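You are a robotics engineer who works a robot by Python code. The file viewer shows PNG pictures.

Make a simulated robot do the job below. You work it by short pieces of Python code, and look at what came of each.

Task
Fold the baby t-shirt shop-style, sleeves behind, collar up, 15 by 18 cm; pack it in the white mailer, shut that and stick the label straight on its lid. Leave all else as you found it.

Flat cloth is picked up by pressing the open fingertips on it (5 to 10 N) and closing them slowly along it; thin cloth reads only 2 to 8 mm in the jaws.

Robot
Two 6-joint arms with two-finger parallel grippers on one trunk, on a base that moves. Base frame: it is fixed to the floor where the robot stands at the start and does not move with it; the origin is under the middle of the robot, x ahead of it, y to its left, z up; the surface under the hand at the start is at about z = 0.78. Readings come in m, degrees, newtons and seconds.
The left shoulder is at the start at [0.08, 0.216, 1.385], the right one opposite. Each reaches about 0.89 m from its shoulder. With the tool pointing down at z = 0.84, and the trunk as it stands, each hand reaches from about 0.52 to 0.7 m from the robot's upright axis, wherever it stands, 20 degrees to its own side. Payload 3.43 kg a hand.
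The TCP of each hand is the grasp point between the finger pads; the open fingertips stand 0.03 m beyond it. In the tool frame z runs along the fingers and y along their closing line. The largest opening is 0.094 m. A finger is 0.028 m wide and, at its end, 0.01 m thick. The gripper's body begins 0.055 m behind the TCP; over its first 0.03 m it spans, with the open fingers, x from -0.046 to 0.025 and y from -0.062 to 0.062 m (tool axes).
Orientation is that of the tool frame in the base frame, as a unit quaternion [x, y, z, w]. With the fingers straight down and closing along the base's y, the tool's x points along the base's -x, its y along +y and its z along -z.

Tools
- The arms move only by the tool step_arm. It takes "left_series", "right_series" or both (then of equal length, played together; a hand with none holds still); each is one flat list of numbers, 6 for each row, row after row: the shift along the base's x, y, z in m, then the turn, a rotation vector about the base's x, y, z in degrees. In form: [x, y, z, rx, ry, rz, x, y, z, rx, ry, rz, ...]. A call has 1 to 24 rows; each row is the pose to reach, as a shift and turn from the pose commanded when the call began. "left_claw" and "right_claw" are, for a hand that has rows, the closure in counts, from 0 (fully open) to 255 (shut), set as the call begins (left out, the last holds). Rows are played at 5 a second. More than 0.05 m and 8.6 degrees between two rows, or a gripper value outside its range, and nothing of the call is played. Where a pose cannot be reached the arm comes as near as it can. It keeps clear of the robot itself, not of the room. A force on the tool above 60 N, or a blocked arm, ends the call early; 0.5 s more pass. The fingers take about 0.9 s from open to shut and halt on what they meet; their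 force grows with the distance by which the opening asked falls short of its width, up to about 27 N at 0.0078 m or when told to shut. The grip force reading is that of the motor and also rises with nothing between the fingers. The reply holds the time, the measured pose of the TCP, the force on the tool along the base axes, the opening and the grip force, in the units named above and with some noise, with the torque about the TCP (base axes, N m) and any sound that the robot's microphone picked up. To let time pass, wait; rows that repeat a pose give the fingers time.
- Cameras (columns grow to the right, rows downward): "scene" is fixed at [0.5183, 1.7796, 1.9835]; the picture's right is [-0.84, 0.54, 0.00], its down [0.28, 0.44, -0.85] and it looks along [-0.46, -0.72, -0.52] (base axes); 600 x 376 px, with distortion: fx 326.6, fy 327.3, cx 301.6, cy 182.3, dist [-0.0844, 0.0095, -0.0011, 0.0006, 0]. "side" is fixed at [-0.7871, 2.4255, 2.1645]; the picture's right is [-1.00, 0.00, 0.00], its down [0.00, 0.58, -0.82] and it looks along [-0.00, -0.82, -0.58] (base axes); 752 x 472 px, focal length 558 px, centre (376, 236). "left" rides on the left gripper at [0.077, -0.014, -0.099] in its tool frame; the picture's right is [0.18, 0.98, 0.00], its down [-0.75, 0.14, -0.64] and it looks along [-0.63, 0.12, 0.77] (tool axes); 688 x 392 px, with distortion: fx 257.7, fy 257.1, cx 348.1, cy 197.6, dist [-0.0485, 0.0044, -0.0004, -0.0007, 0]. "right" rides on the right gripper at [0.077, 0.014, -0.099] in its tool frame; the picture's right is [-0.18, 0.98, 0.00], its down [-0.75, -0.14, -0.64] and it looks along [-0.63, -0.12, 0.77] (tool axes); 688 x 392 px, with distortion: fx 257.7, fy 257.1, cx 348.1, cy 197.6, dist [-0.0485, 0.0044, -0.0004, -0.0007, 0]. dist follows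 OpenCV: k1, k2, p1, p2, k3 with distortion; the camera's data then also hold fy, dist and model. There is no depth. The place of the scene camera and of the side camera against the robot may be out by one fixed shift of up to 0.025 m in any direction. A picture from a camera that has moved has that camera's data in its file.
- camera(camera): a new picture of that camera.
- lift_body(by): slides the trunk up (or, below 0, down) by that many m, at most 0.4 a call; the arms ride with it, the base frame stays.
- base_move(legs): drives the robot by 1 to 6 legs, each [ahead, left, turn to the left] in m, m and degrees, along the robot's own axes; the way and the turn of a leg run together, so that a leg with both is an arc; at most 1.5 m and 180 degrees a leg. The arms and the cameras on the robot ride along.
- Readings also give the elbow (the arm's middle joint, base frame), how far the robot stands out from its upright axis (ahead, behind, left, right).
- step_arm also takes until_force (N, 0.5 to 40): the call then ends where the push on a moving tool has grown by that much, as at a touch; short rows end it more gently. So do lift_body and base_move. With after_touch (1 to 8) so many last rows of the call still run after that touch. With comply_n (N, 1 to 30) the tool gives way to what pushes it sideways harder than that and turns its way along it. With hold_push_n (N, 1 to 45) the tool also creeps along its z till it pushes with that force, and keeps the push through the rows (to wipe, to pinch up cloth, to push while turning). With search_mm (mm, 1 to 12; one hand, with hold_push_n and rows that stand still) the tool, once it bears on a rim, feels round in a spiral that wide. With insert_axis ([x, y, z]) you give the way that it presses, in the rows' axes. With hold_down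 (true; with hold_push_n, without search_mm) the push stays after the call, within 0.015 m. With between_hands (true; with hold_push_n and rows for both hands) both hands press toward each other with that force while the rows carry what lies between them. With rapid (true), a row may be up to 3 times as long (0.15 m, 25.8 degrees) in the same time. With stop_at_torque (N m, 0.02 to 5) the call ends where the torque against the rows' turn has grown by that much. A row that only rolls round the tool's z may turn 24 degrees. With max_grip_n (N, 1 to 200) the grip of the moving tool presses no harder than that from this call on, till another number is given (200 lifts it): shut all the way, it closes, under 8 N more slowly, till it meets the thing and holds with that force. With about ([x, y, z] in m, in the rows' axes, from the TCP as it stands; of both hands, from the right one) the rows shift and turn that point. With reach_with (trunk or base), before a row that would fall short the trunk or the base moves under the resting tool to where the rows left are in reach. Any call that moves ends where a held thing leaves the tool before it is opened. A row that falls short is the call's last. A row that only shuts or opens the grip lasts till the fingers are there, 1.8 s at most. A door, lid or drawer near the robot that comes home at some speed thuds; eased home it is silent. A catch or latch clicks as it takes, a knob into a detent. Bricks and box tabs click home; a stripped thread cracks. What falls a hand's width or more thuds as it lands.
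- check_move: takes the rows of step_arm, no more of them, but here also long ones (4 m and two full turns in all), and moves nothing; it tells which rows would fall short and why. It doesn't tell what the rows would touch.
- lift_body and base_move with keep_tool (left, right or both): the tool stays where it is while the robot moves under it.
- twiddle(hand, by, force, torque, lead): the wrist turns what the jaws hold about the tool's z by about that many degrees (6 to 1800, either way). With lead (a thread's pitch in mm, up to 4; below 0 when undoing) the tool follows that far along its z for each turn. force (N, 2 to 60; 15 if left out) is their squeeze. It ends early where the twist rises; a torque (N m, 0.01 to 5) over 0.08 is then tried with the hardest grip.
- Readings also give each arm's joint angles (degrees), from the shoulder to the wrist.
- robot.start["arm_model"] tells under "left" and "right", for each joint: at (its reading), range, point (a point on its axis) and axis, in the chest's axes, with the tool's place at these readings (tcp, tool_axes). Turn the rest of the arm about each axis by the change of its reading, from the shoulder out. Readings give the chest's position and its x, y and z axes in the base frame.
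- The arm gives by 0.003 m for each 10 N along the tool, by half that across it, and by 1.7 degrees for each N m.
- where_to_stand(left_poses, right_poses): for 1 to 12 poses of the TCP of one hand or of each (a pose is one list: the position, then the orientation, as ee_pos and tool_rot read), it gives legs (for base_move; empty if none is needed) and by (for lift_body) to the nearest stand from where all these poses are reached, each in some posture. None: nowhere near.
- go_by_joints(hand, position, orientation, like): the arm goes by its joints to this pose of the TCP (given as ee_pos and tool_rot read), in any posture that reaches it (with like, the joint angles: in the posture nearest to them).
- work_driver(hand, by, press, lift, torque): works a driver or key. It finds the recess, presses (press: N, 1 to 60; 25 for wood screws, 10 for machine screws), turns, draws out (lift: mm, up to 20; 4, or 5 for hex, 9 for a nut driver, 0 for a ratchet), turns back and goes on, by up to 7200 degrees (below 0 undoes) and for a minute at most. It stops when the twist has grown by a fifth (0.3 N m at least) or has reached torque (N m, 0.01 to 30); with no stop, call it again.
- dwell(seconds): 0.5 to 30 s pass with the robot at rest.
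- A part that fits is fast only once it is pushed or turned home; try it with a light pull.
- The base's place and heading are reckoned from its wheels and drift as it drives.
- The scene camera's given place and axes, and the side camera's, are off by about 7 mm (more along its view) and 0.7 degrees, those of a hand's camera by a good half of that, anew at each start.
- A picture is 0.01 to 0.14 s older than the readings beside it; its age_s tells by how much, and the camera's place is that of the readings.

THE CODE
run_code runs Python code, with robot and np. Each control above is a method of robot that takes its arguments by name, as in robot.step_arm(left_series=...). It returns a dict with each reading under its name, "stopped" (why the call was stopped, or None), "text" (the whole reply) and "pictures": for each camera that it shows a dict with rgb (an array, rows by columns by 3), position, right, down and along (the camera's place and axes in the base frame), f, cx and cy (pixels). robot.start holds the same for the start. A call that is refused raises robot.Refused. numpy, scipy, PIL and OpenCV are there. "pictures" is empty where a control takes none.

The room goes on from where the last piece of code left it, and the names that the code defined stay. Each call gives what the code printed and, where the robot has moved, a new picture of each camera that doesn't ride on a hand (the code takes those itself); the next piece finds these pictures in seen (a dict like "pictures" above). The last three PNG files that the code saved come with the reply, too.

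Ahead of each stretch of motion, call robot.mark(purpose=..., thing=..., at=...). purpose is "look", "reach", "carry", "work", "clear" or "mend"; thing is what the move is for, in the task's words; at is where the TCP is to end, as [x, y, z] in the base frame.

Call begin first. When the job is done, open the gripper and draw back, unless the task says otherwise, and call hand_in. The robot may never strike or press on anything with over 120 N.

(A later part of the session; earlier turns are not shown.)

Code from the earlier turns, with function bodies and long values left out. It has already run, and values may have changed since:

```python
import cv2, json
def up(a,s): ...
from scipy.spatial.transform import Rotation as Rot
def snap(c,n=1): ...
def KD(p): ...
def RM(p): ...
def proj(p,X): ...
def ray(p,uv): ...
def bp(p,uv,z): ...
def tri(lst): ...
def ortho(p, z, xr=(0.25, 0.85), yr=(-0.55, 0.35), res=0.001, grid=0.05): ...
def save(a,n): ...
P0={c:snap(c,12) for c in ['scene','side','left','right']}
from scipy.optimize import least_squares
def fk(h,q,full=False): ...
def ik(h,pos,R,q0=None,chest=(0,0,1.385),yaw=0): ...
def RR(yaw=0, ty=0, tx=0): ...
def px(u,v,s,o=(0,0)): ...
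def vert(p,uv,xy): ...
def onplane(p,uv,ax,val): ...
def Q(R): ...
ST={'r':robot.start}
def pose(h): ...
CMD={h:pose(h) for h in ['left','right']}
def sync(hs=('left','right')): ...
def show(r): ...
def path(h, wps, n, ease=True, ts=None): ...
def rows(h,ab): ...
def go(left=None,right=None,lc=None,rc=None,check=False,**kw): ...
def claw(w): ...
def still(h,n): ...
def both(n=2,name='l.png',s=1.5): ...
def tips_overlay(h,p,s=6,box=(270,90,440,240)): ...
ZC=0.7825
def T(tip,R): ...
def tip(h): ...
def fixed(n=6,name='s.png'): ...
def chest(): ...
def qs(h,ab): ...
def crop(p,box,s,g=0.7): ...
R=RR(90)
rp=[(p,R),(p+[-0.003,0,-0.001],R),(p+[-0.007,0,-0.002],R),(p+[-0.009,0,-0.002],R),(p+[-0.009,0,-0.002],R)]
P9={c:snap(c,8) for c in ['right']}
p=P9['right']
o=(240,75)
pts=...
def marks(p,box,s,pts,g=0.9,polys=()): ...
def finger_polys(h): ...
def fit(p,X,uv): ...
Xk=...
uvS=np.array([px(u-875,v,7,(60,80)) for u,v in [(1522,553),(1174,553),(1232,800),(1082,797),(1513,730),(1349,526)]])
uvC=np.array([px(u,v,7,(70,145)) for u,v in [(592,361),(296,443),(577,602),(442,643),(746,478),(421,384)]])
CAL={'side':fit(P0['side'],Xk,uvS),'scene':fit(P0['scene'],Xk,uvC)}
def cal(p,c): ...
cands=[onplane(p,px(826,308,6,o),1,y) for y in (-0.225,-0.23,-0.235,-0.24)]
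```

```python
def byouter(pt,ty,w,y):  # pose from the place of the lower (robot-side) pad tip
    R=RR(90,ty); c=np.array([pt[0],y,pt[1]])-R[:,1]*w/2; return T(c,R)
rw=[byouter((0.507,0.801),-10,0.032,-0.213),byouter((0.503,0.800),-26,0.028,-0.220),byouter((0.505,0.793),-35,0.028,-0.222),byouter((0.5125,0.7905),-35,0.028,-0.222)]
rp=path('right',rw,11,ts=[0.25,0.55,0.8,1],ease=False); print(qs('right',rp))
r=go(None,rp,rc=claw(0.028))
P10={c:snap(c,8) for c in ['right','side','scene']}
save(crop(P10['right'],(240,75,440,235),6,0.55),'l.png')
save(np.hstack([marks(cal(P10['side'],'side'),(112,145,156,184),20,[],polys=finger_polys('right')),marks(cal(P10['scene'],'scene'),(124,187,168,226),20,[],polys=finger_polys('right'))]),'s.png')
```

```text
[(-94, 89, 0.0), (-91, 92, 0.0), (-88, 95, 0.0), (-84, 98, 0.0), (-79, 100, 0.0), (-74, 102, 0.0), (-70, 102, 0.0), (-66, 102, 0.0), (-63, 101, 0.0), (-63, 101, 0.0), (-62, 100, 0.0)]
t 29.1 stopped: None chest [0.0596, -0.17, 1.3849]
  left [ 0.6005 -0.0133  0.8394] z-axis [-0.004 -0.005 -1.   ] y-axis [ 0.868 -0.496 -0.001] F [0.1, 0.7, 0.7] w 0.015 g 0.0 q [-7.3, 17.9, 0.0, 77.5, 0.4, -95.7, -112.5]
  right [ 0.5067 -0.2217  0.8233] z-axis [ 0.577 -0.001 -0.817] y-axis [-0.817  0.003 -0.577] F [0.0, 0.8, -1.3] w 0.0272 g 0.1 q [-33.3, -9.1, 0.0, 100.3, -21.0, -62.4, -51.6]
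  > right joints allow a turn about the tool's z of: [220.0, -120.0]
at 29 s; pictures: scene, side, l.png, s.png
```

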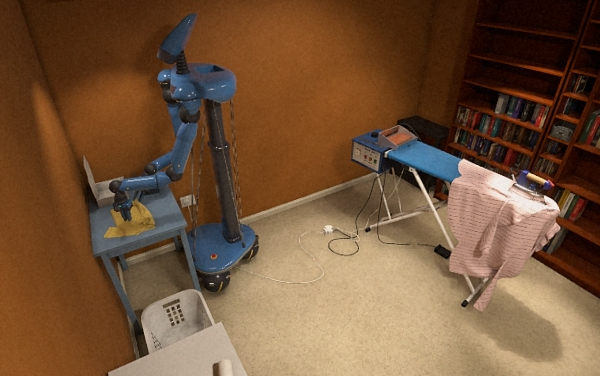

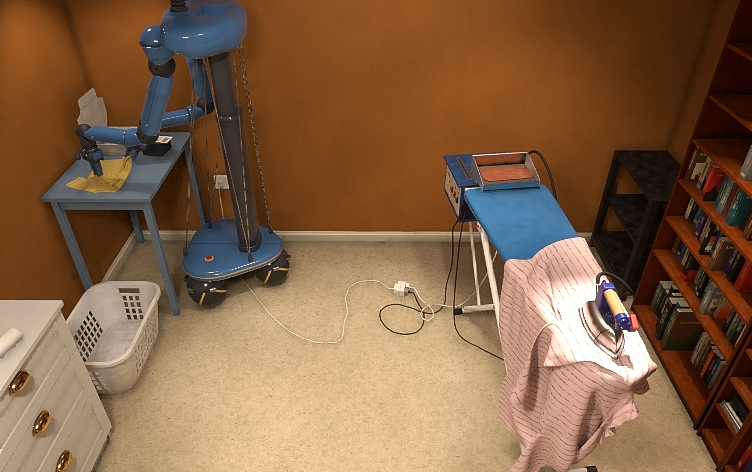

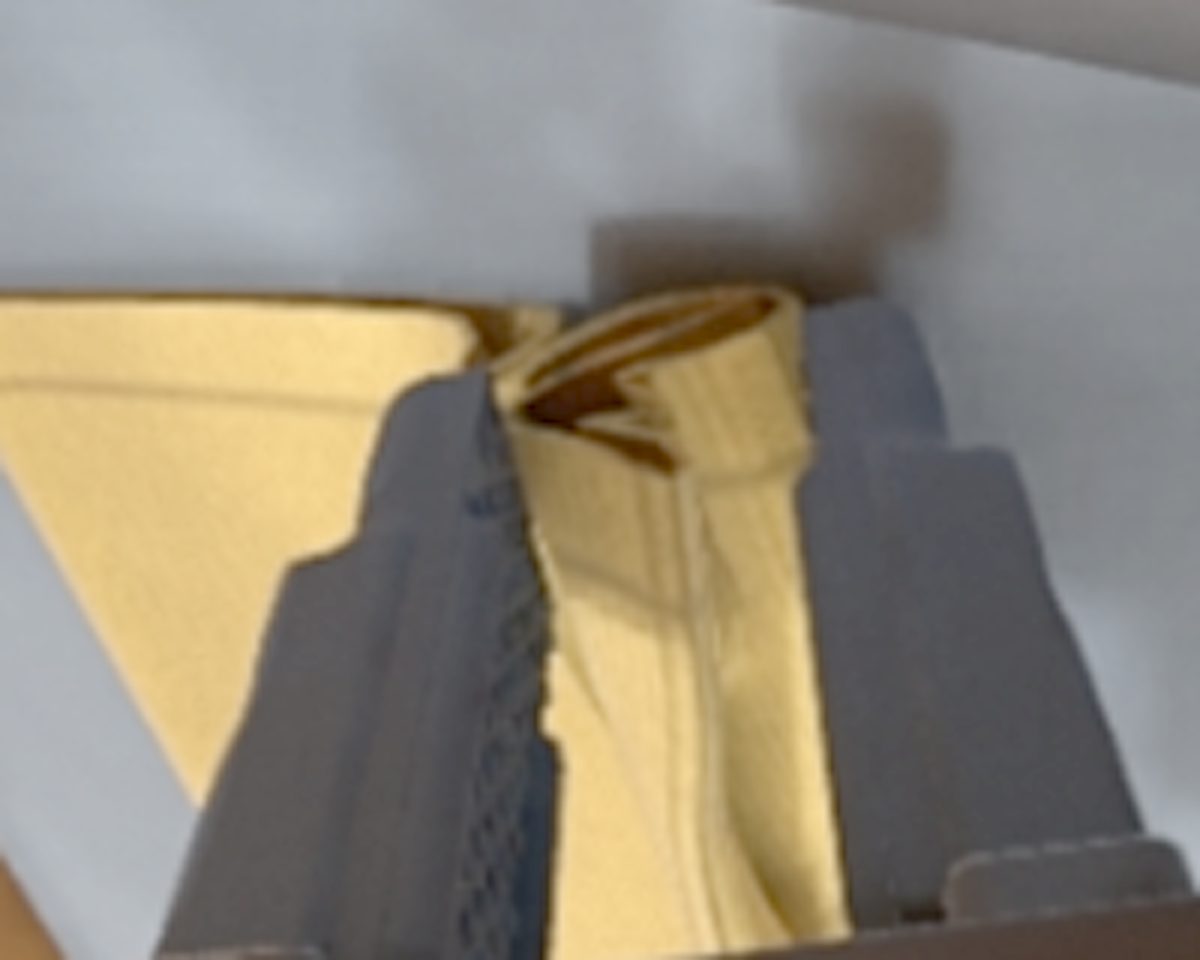

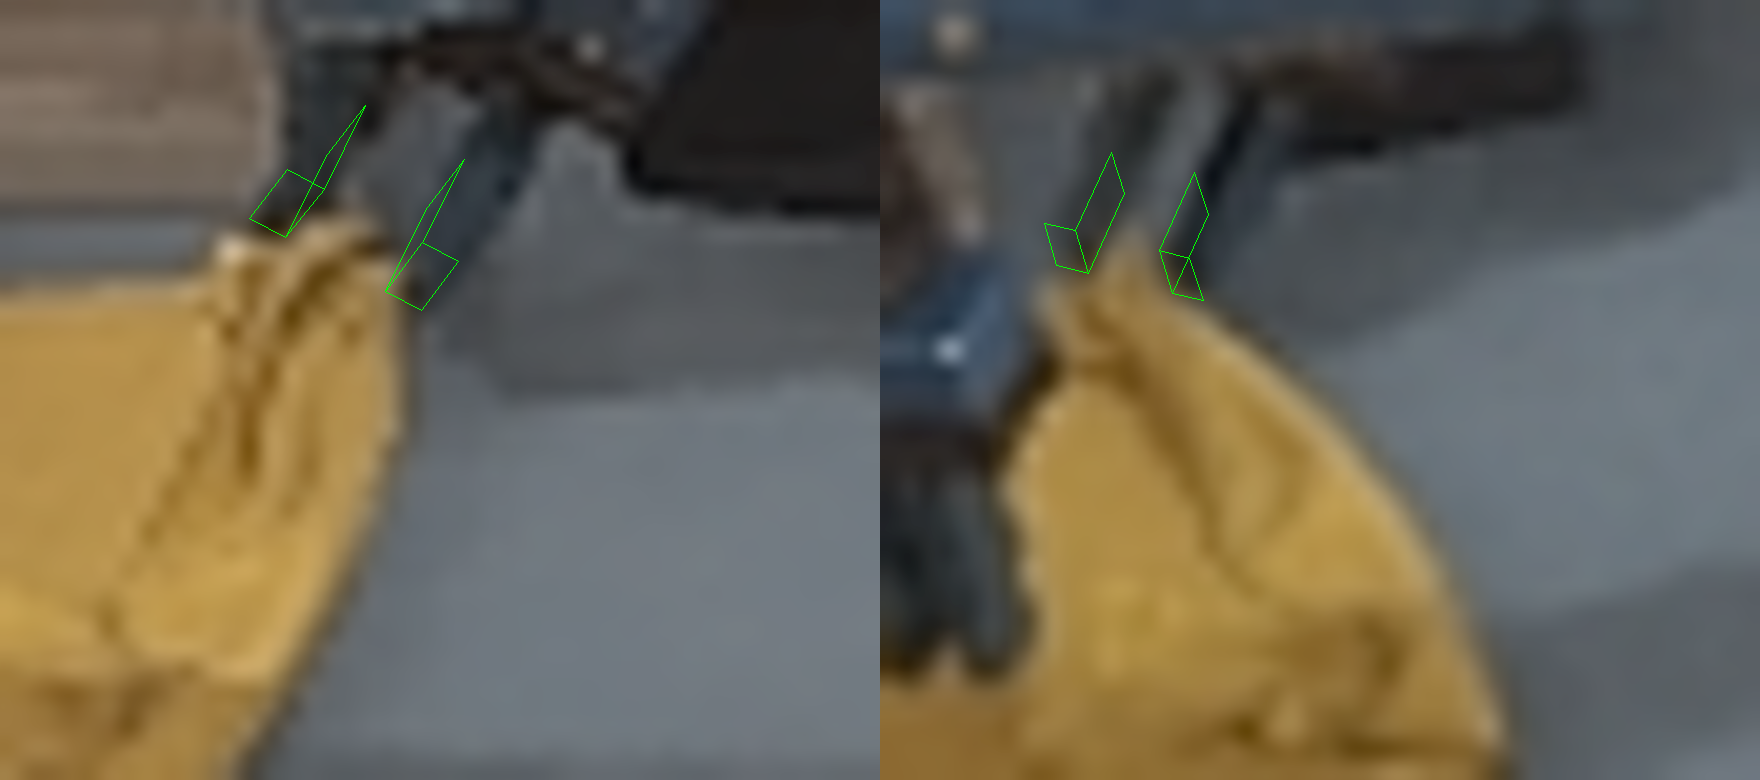

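```python
p=P10['right']; o=(240,75); pos,R=pose('right')
pts={'edge':(678,472),'edge_seam':(690,612),'curl':(515,412),'foldtop':(795,300),'otip':(805,322),'itip':(490,372)}
for y in (-0.236,-0.232,-0.228,-0.224,-0.214):
    print(y,{k:(onplane(p,px(*uv,6,o),1,y)[[0,2]].round(4).tolist()) for k,uv in pts.items()})
print(tri([(p,px(795,300,6,o)),(P9['right'],px(745,175,6,o))]), tri([(p,px(678,472,6,o)),(P9['right'],px(826,308,6,o))]))
print(tri([(p,px(678,472,6,o)),(cal(P10['side'],'side'),px(372,225,20,(112,145)))]),tri([(p,px(678,472,6,o)),(cal(P10['scene'],'scene'),px(1132-880,235,20,(124,187)))]))
```

```text
-0.236 {'edge': [0.5081, 0.8123], 'edge_seam': [0.4963, 0.828], 'curl': [0.5288, 0.8082], 'foldtop': [0.5149, 0.7825], 'otip': [0.5116, 0.7863], 'itip': [0.5365, 0.8026]}
-0.232 {'edge': [0.5126, 0.8069], 'edge_seam': [0.5001, 0.8237], 'curl': [0.5347, 0.8026], 'foldtop': [0.5198, 0.7753], 'otip': [0.5163, 0.7793], 'itip': [0.5428, 0.7966]}
-0.228 {'edge': [0.5171, 0.8016], 'edge_seam': [0.5038, 0.8194], 'curl': [0.5405, 0.797], 'foldtop': [0.5248, 0.768], 'otip': [0.521, 0.7723], 'itip': [0.5491, 0.7907]}
-0.224 {'edge': [0.5216, 0.7962], 'edge_seam': [0.5076, 0.815], 'curl': [0.5463, 0.7914], 'foldtop': [0.5297, 0.7608], 'otip': [0.5257, 0.7653], 'itip': [0.5554, 0.7847]}
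-0.214 {'edge': [0.5329, 0.7829], 'edge_seam': [0.517, 0.8042], 'curl': [0.5609, 0.7774], 'foldtop': [0.542, 0.7427], 'otip': [0.5375, 0.7478], 'itip': [0.5712, 0.7698]}
(array([ 0.5141, -0.2359,  0.7837]), [0.0007, 0.0007]) (array([ 0.5091, -0.2342,  0.8112]), [0.0008, 0.0008])
(array([ 0.5197, -0.2264,  0.8001]), [0.001, 0.001]) (array([ 0.5181, -0.2286,  0.8025]), [0.0014, 0.0014])
at 29 s; pictures: none, as the robot has not moved
```

```python
p,R=CMD['right']; rp=[(p+[0.001,0,0.0],R)]*2
r=go(None,rp,rc=255,max_grip_n=7.5)
P11={c:snap(c,8) for c in ['right','side','scene']}
save(crop(P11['right'],(240,75,440,235),6,0.55),'l.png')
```

```text
t 31.6 stopped: None chest [0.0596, -0.17, 1.3849]
  left [ 0.6005 -0.0133  0.8394] z-axis [-0.004 -0.005 -1.   ] y-axis [ 0.868 -0.496 -0.001] F [0.1, 0.8, 0.7] w 0.015 g 0.0 q [-7.3, 17.9, 0.0, 77.5, 0.4, -95.7, -112.5]
  right [ 0.5079 -0.2214  0.8238] z-axis [ 0.573  0.001 -0.819] y-axis [-0.819  0.002 -0.573] F [0.2, 0.7, -1.1] w 0.0027 g 9.2 q [-33.1, -8.8, 0.0, 100.2, -20.7, -62.5, -51.8]
  > right joints allow a turn about the tool's z of: [220.0, -120.0]
at 32 s; pictures: scene, side, l.png
```

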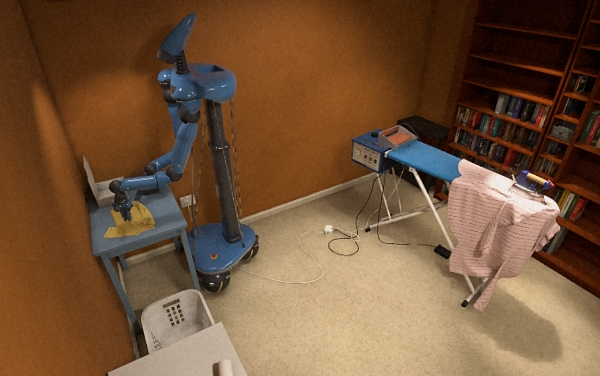

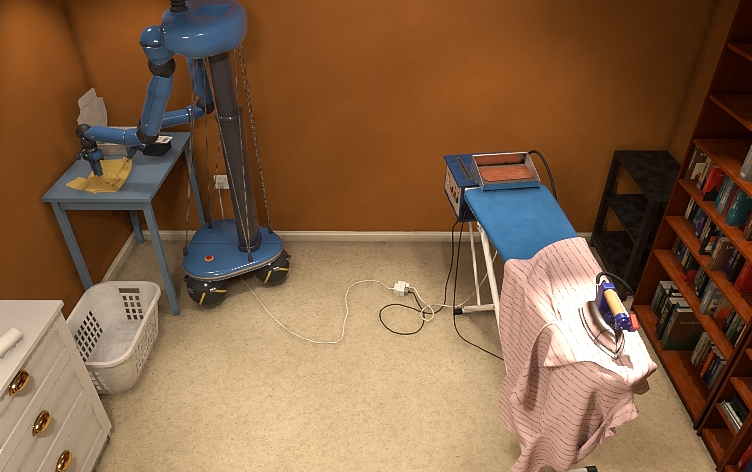

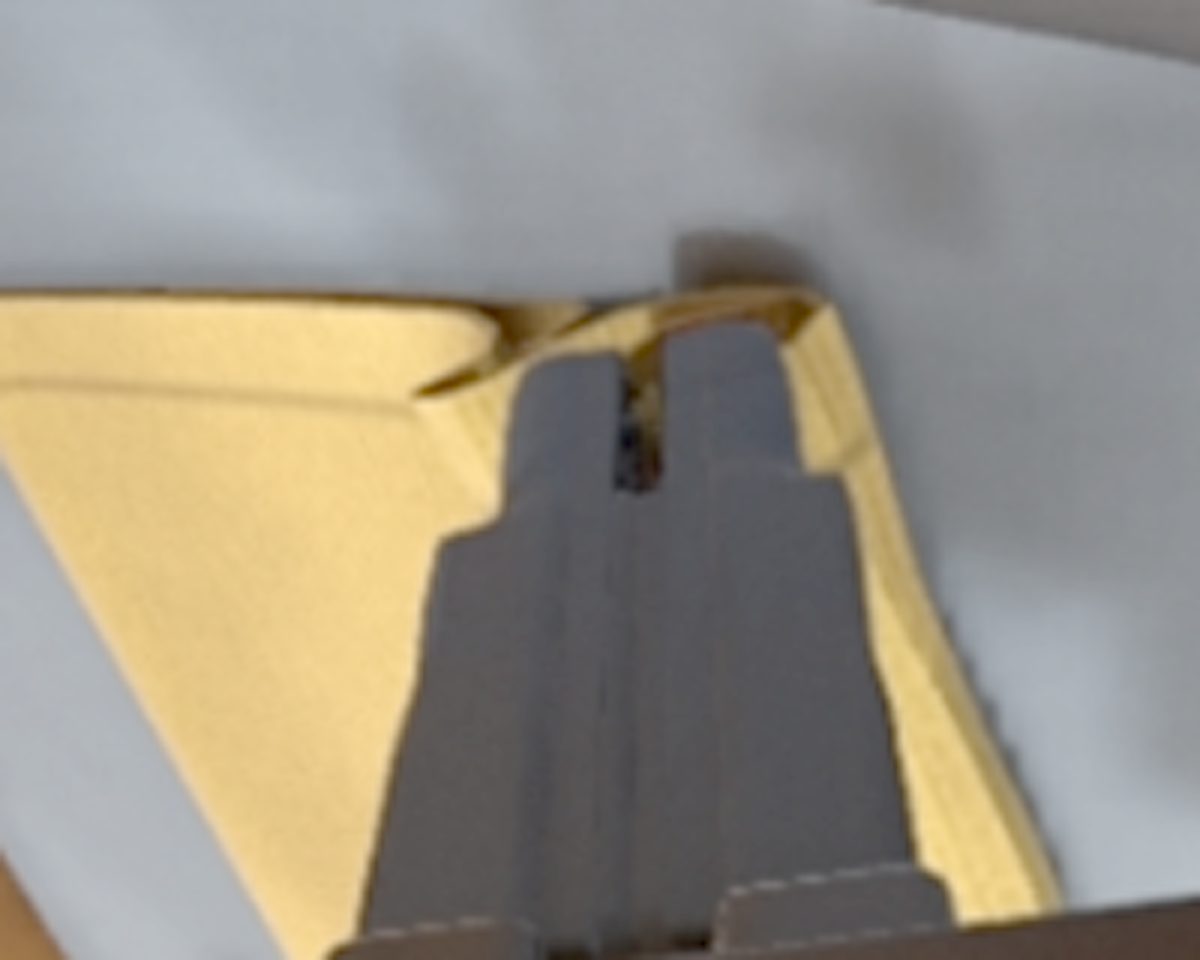

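```python
robot.mark(purpose='mend',thing='pull the pleat out of the hem of the baby t-shirt',at=[0.41,-0.225,0.84])
rw=[T([0.512,-0.222,0.816],RR(90,-33)),T([0.470,-0.224,0.824],RR(90,-30)),T([0.424,-0.225,0.812],RR(90,-30))]
rp=path('right',rw,12); print(qs('right',rp))
r=go(None,rp,rc=255,max_grip_n=20)
P12={c:snap(c,8) for c in ['right','side','scene','left']}
save(np.vstack([up(P12['left']['rgb'],1.5),up(P12['right']['rgb'],1.5)]),'l.png')
def fixo(P,name='o2.png',xr=(0.36,0.78),yr=(-0.30,0.17),z=None):
    save(np.hstack([ortho(cal(P[c],c),z or ZC,xr,yr,0.0007) for c in ['side','scene']]),name)
fixo(P12)
```

```text
[(-64, 101, 0.0), (-66, 103, 0.0), (-68, 105, 0.0), (-70, 107, 0.0), (-71, 109, 0.0), (-73, 110, 0.0), (-73, 112, 0.0), (-73, 113, 0.0), (-73, 113, 0.0), (-73, 113, 0.0), (-73, 114, 0.0), (-72, 114, 0.0)]
t 34.4 stopped: None chest [0.0595, -0.1701, 1.3849]
  left [ 0.6005 -0.0133  0.8394] z-axis [-0.004 -0.005 -1.   ] y-axis [ 0.87  -0.494 -0.001] F [0.1, 0.8, 0.7] w 0.015 g 0.0 q [-7.3, 17.9, 0.0, 77.5, 0.4, -95.7, -112.5]
  right [ 0.4087 -0.2249  0.838 ] z-axis [ 0.499 -0.004 -0.867] y-axis [-0.867 -0.001 -0.499] F [2.2, -0.1, 0.2] w 0.0026 g 15.7 q [-44.0, -19.7, 0.0, 113.6, -21.5, -72.7, -43.3]
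  > right joints allow a turn about the tool's z of: [210.0, -120.0]
at 34 s; pictures: scene, side, l.png, o2.png
```

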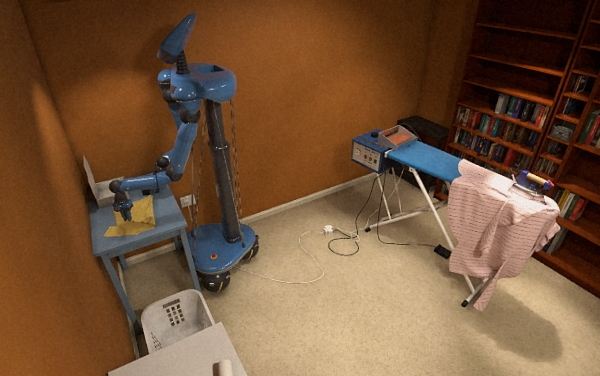

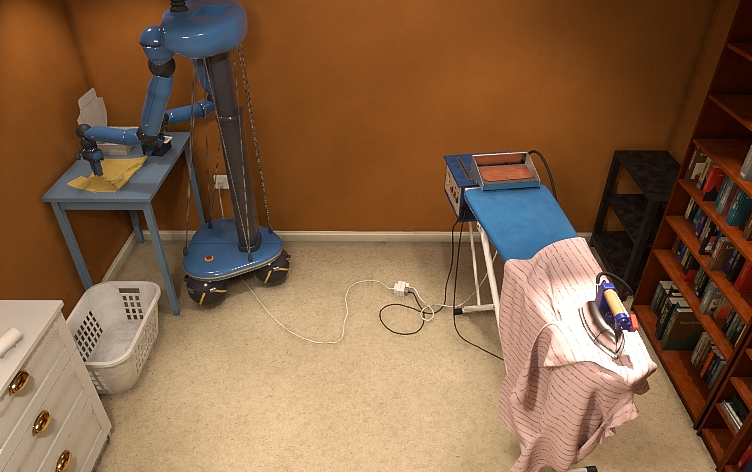

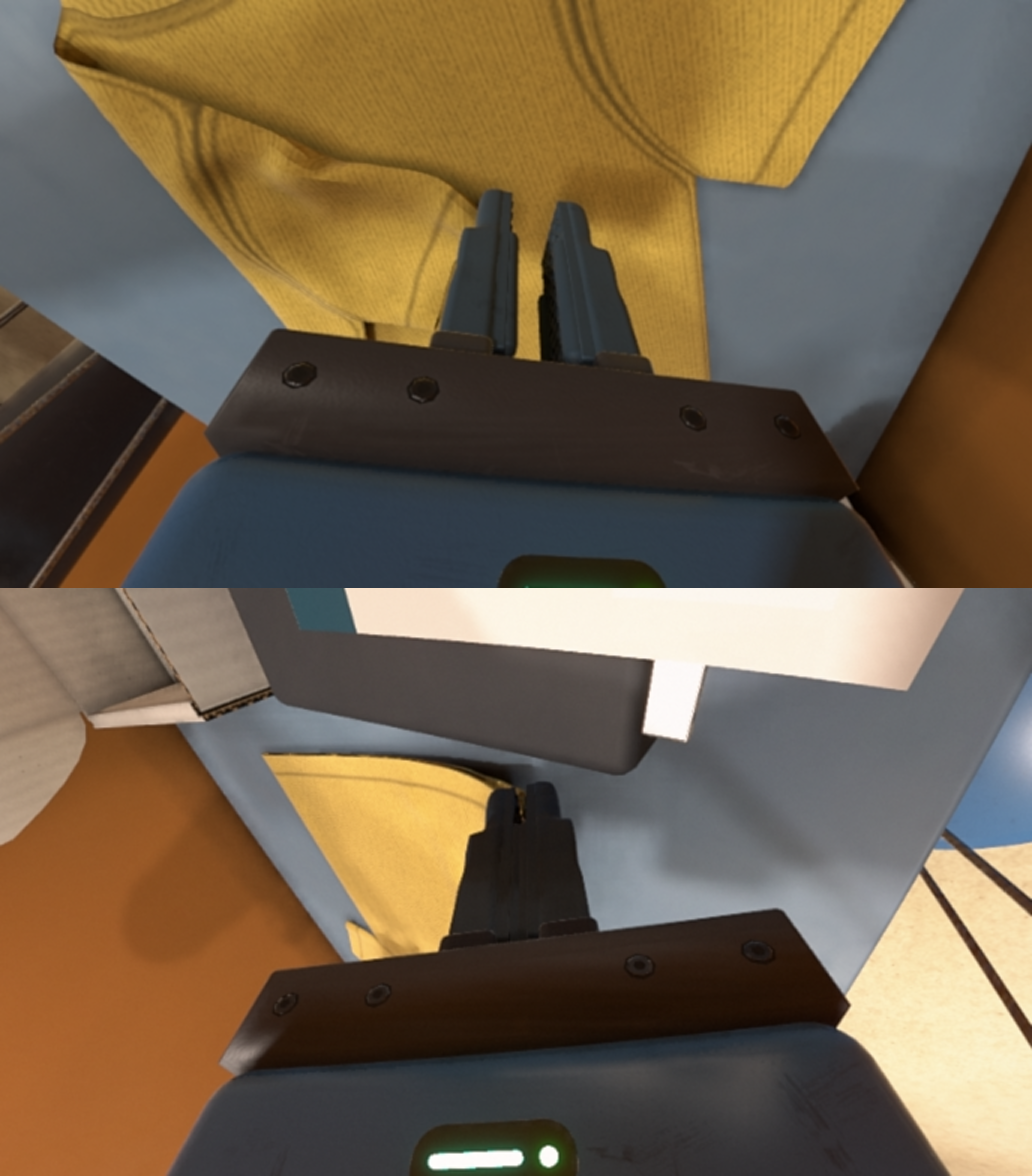

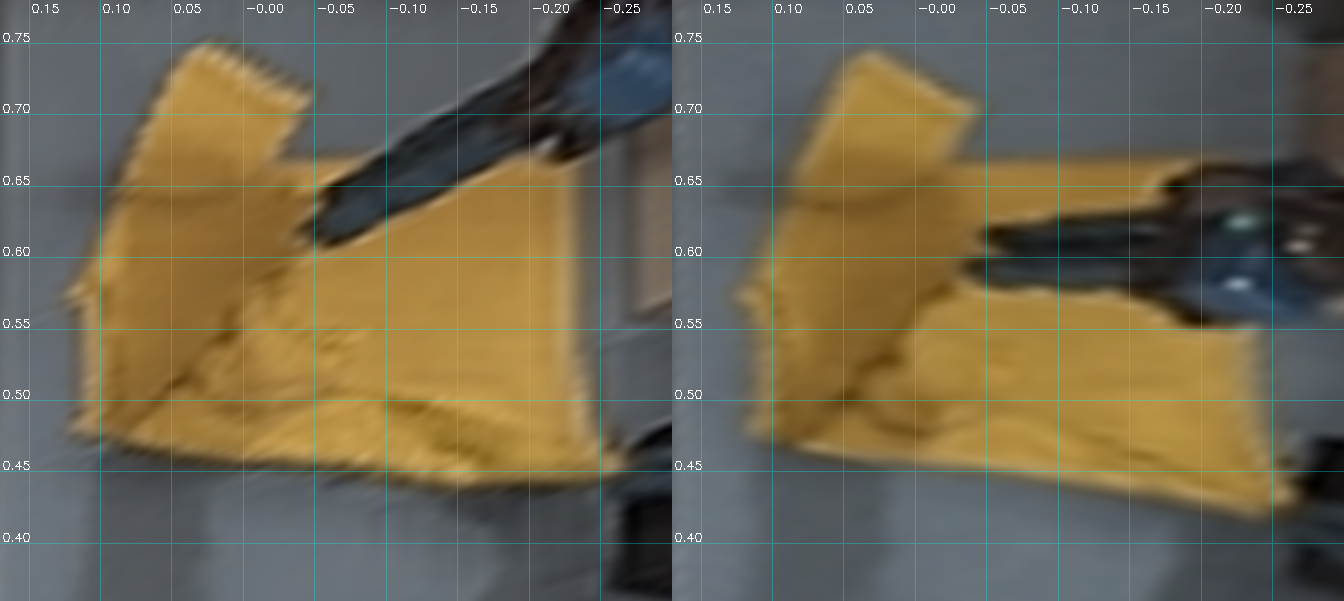

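```python
print(bp(P12['right'],[px(262,754-588,1.5)],0.783))
robot.mark(purpose='work',thing='fold the near side of the baby t-shirt in at the hem',at=[0.515,-0.224,0.82])
yr=-0.224
rw=[T([0.446,yr,0.828],RR(90,-17)),T([0.470,yr,0.830],RR(90,-2)),T([0.493,yr,0.814],RR(90,13)),T([0.503,yr,0.7945],RR(90,23))]
rp=path('right',rw,14); print(qs('right',rp))
r=go(None,rp)
def look(n=8,cams=('right','side','scene','left')):
    P={c:snap(c,n) for c in cams}
    if 'left' in P and 'right' in P: save(np.vstack([up(P['left']['rgb'],1.5),up(P['right']['rgb'],1.5)]),'l.png')
    return P
P13=look(); fixo(P13)
save(np.hstack([ortho(P13[c],ZC+0.001,(0.4,0.76),(-0.28,0.17),0.0005) for c in ['left','right']]),'o1.png')
```

```text
[[ 0.6611 -0.2356  0.783 ]]
[(-75, 114, 0.0), (-79, 114, 0.0), (-83, 114, 0.0), (-88, 113, 0.0), (-92, 111, 0.0), (-97, 108, 0.0), (-101, 104, 0.0), (-105, 100, 0.0), (-107, 94, 0.0), (-108, 88, 0.0), (-109, 82, 0.0), (-110, 76, 0.0), (-110, 71, 0.0), (-109, 66, 0.0)]
t 37.7 stopped: None chest [0.0599, -0.1699, 1.3849]
  left [ 0.6007 -0.0133  0.8392] z-axis [-0.004 -0.005 -1.   ] y-axis [ 0.868 -0.496 -0.001] F [0.1, 0.8, 0.7] w 0.015 g 0.1 q [-7.3, 17.9, 0.0, 77.5, 0.3, -95.7, -112.5]
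  right [ 0.5143 -0.2236  0.8226] z-axis [-0.391 -0.001 -0.92 ] y-axis [-0.92  -0.003  0.391] F [1.6, -0.2, 1.4] w 0.0026 g 15.7 q [-19.5, 21.3, 0.0, 66.5, 7.9, -109.4, -69.3]
  > right joints allow a turn about the tool's z of: [240.0, -100.0]
at 38 s; pictures: scene, side, l.png, o2.png, o1.png
```

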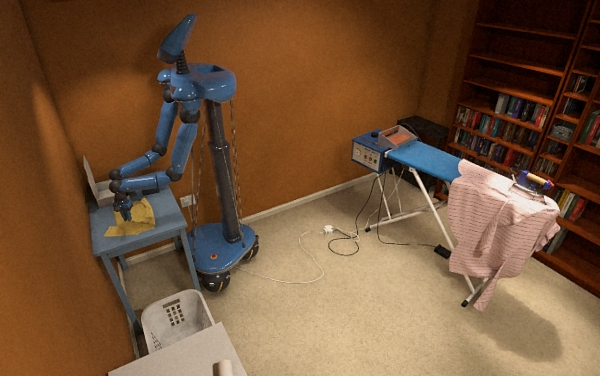

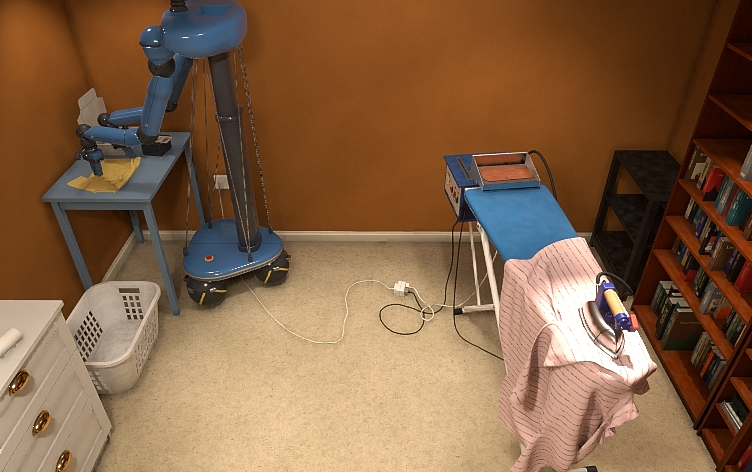

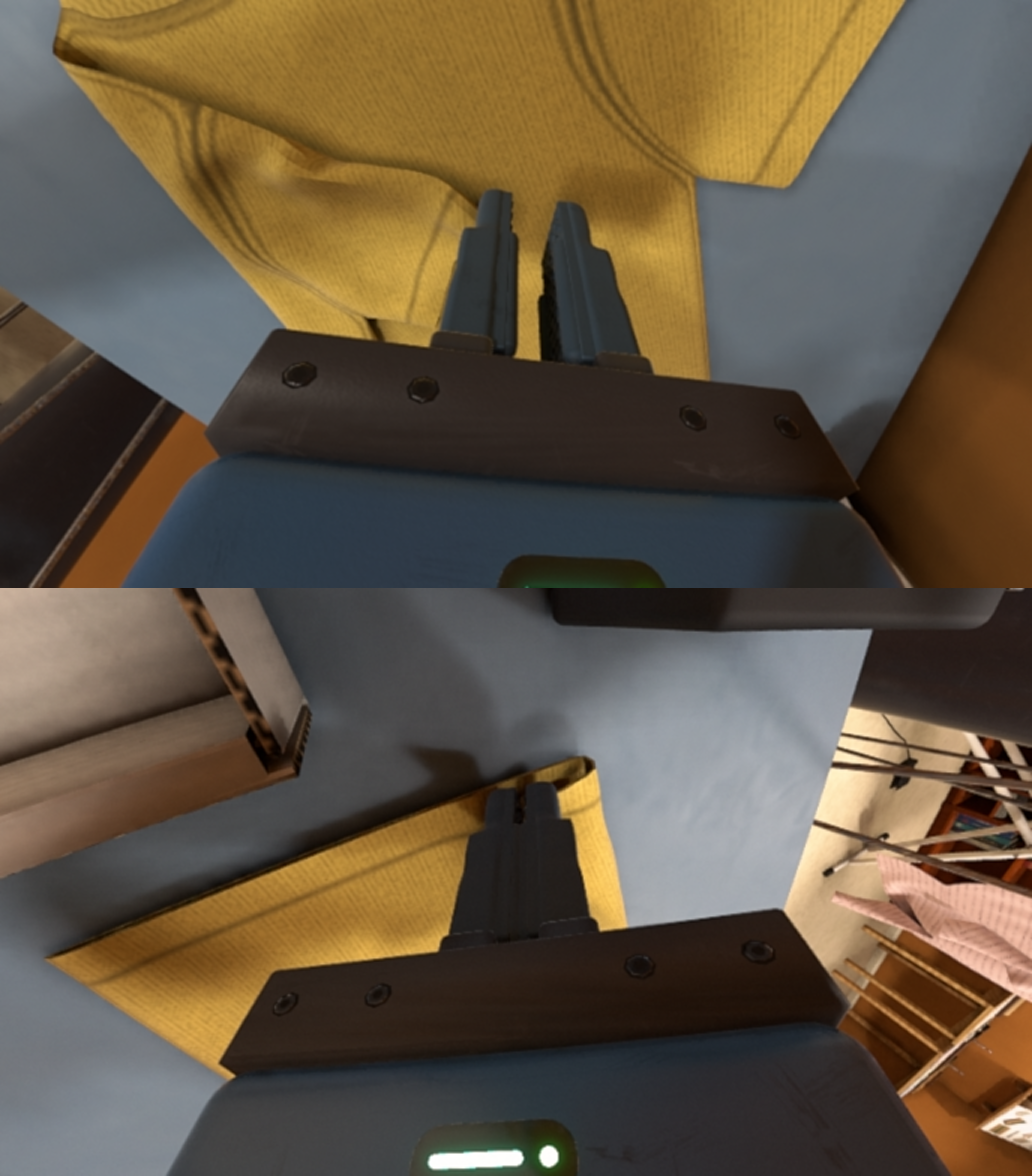

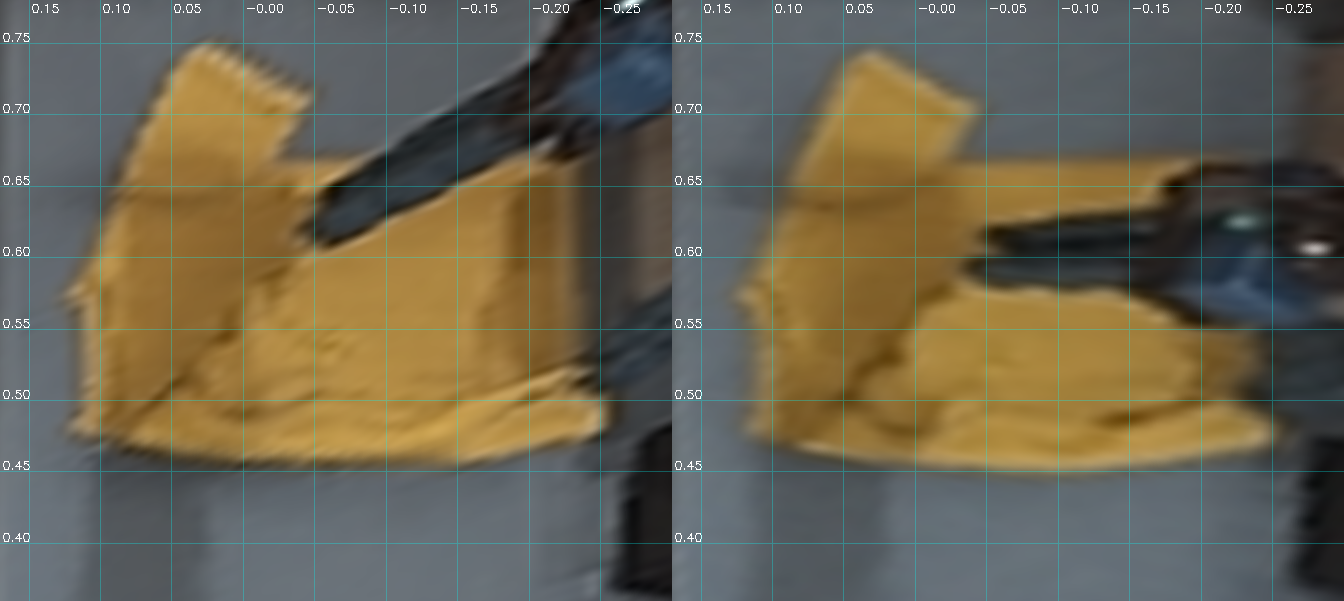

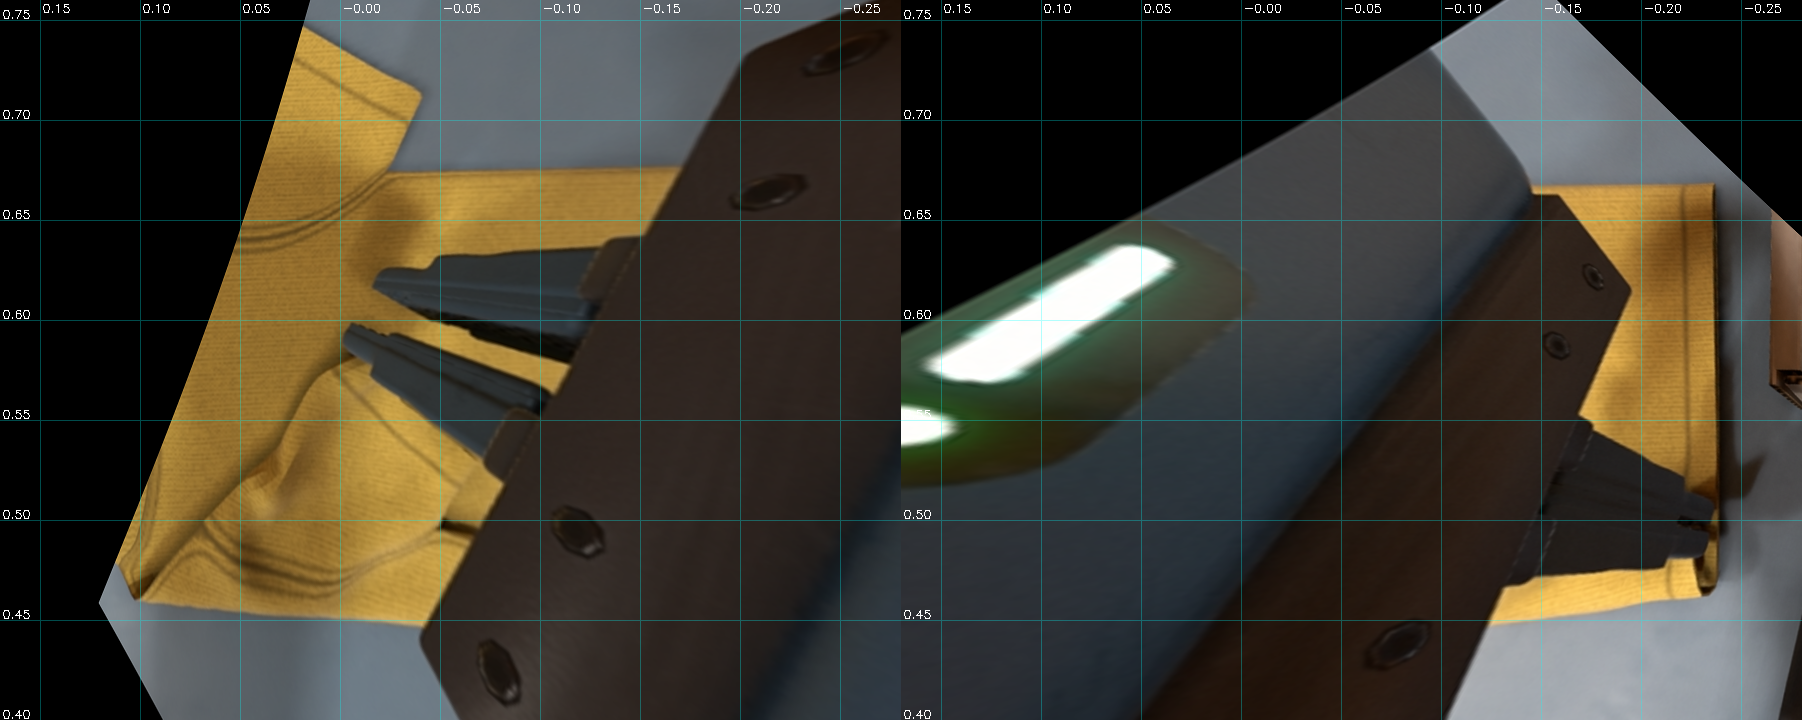

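```python
robot.mark(purpose='clear',thing='near hem edge of the baby t-shirt',at=[0.60,-0.22,0.86])
rw=[T([0.503,yr,0.7965],RR(90,22)),T([0.512,yr,0.7975],RR(90,14)),T([0.535,yr,0.799],RR(90,5)),T([0.565,yr,0.815],RR(90,0)),T([0.60,-0.218,0.835],RR(90,0))]
rp=path('right',rw,13,ts=[0.23,0.42,0.62,0.8,1],ease=False); print(qs('right',rp))
lp=path('left',[([0.66,0.005,0.875],RR(-118))],13); print(qs('left',lp))
r=go(lp,rp,rc=claw(0.018),lc=claw(0.024))
P14=look(); fixo(P14)
save(np.hstack([ortho(P14[c],ZC+0.001,(0.4,0.78),(-0.28,0.17),0.0005) for c in ['left','right']]),'o1.png')
```

```text
[(-109, 67, 0.0), (-109, 67, 0.0), (-109, 68, 0.0), (-108, 72, 0.0), (-106, 75, 0.0), (-104, 77, 0.0), (-102, 79, 0.0), (-100, 80, 0.0), (-98, 81, 0.0), (-98, 81, 0.0), (-97, 80, 0.0), (-98, 78, 0.0), (-98, 76, 0.0)]
[(-96, 77, 0.0), (-96, 77, 0.0), (-96, 76, 0.0), (-96, 76, 0.0), (-96, 75, 0.0), (-96, 74, 0.0), (-96, 73, 0.0), (-96, 72, 0.0), (-96, 71, 0.0), (-96, 70, 0.0), (-96, 70, 0.0), (-96, 69, 0.0), (-96, 68, 0.0)]
t 40.9 stopped: None chest [0.0594, -0.1701, 1.3849]
  left [0.6601 0.0048 0.8748] z-axis [-0.004  0.002 -1.   ] y-axis [ 0.882 -0.472 -0.004] F [-0.1, 1.4, 0.3] w 0.024 g 0.0 q [-4.6, 28.2, 0.0, 68.0, 0.0, -96.3, -113.7]
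  right [ 0.6    -0.2178  0.8652] z-axis [-0.006 -0.    -1.   ] y-axis [-1.    -0.001  0.006] F [-1.5, 0.7, -0.9] w 0.0186 g 0.1 q [-19.9, 22.2, 0.0, 75.7, 0.1, -98.2, -70.1]
  > left joints allow a turn about the tool's z of: [50.0, -280.0]
  > right joints allow a turn about the tool's z of: [240.0, -100.0]
at 41 s; pictures: scene, side, l.png, o2.png, o1.png
```

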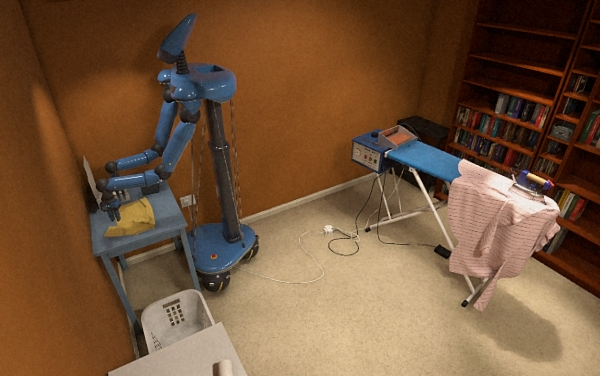

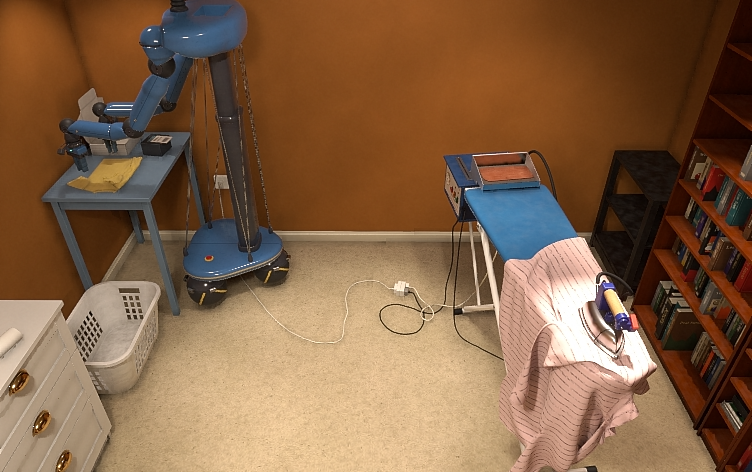

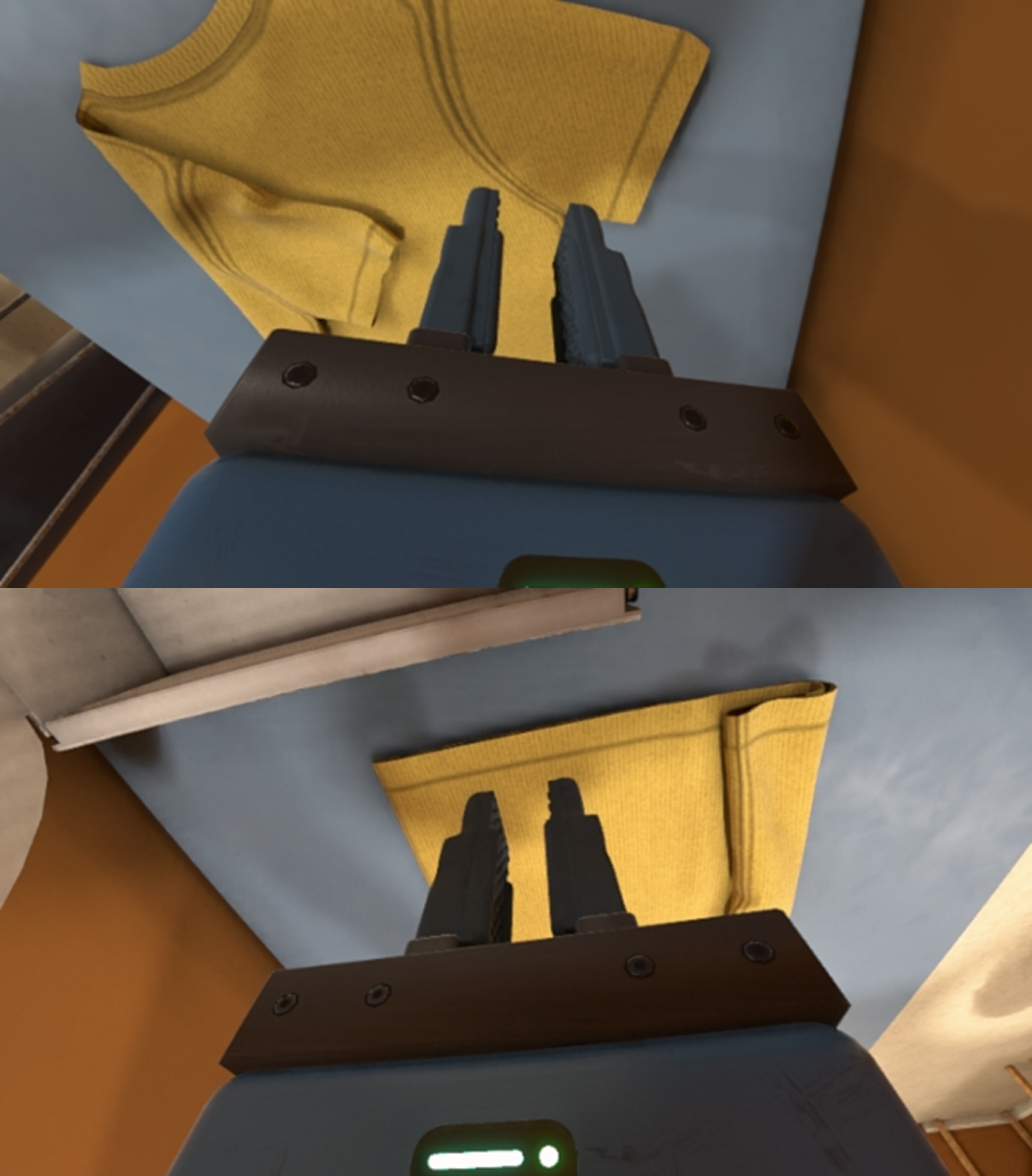

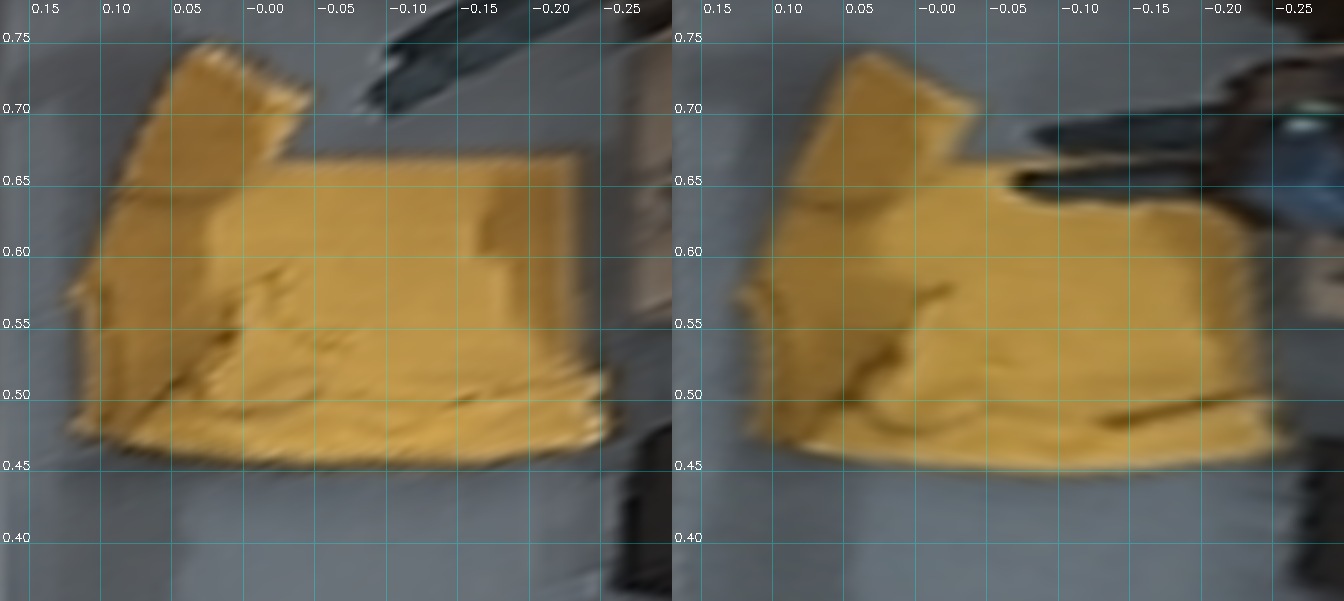

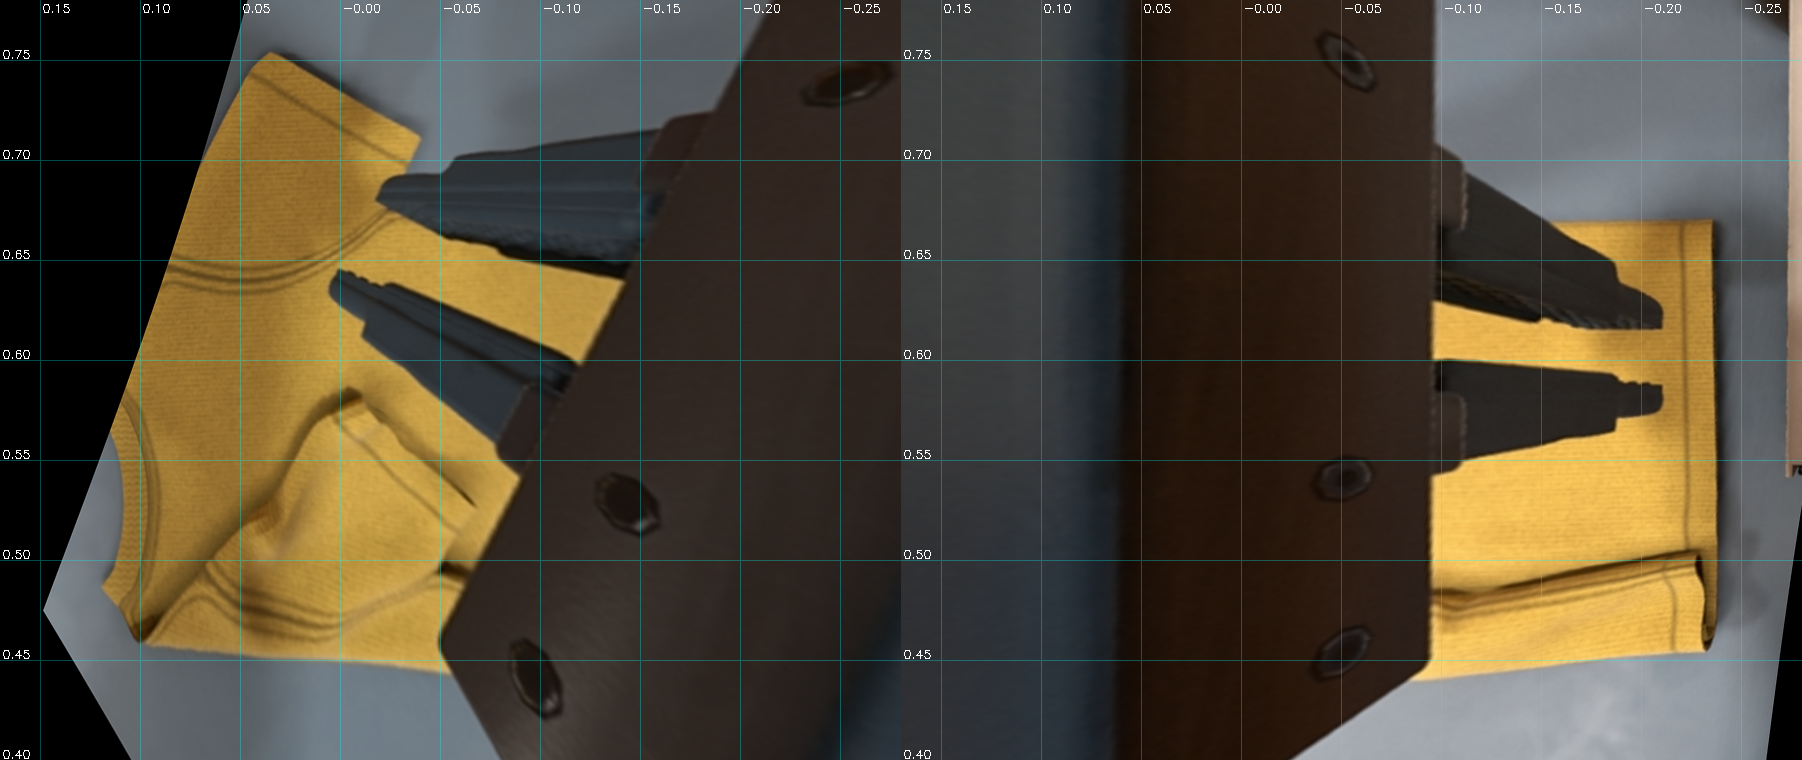

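```python
gL=np.array([0.7345,0.003])+0.0165*np.array([-0.872,0.489]); gR=np.array([0.6705-0.0155,-0.218])
robot.mark(purpose='reach',thing='far sleeve and hem corner of the baby t-shirt',at=[gL[0],gL[1],0.813])
lp=path('left',[([*gL,0.864],RR(-119.3))],5); rp=path('right',[([*gR,0.864],RR(90))],5); print(qs('left',lp))
r=go(lp,rp,lc=claw(0.024),rc=claw(0.022))
r=robot.lift_body(by=-0.045); show(r); sync()
P15=look(); 
save(np.hstack([tips_overlay('left',P15['left'],5),tips_overlay('right',P15['right'],5)]),'o1.png')
```

```text
[(-95, 65, 0.0), (-92, 60, 0.0), (-89, 53, 0.0), (-86, 47, 0.0), (-84, 41, 0.0)]
t 42.5 stopped: None chest [0.0594, -0.17, 1.3849]
  left [0.7197 0.0114 0.8643] z-axis [ 0.002  0.001 -1.   ] y-axis [ 0.87  -0.492  0.001] F [0.3, 0.1, 1.3] w 0.024 g 0.0 q [-3.6, 42.0, 0.0, 41.8, -0.1, -83.8, -116.1]
  right [ 0.6548 -0.2174  0.8645] z-axis [-0.003 -0.    -1.   ] y-axis [-1.    -0.001  0.003] F [-0.4, 0.4, -0.6] w 0.0226 g 0.2 q [-17.9, 32.1, 0.0, 59.5, 0.0, -91.8, -72.1]
  > left joints allow a turn about the tool's z of: [50.0, -280.0]
  > right joints allow a turn about the tool's z of: [240.0, -100.0]
t 43.7 stopped: None chest [0.0591, -0.1701, 1.3392]
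  left [0.7201 0.0115 0.8191] z-axis [ 0.002  0.001 -1.   ] y-axis [ 0.87  -0.492  0.001] F [-1.1, -0.6, 0.5] w 0.024 g 0.0 q [-3.5, 42.1, 0.0, 41.8, -0.1, -83.8, -116.1]
  right [ 0.6545 -0.2178  0.8193] z-axis [-0.003 -0.    -1.   ] y-axis [-1.    -0.001  0.003] F [1.7, 0.4, -0.5] w 0.0226 g 0.1 q [-17.9, 32.0, 0.0, 59.7, 0.1, -91.9, -72.1]
at 44 s; pictures: scene, side, l.png, o1.png
```

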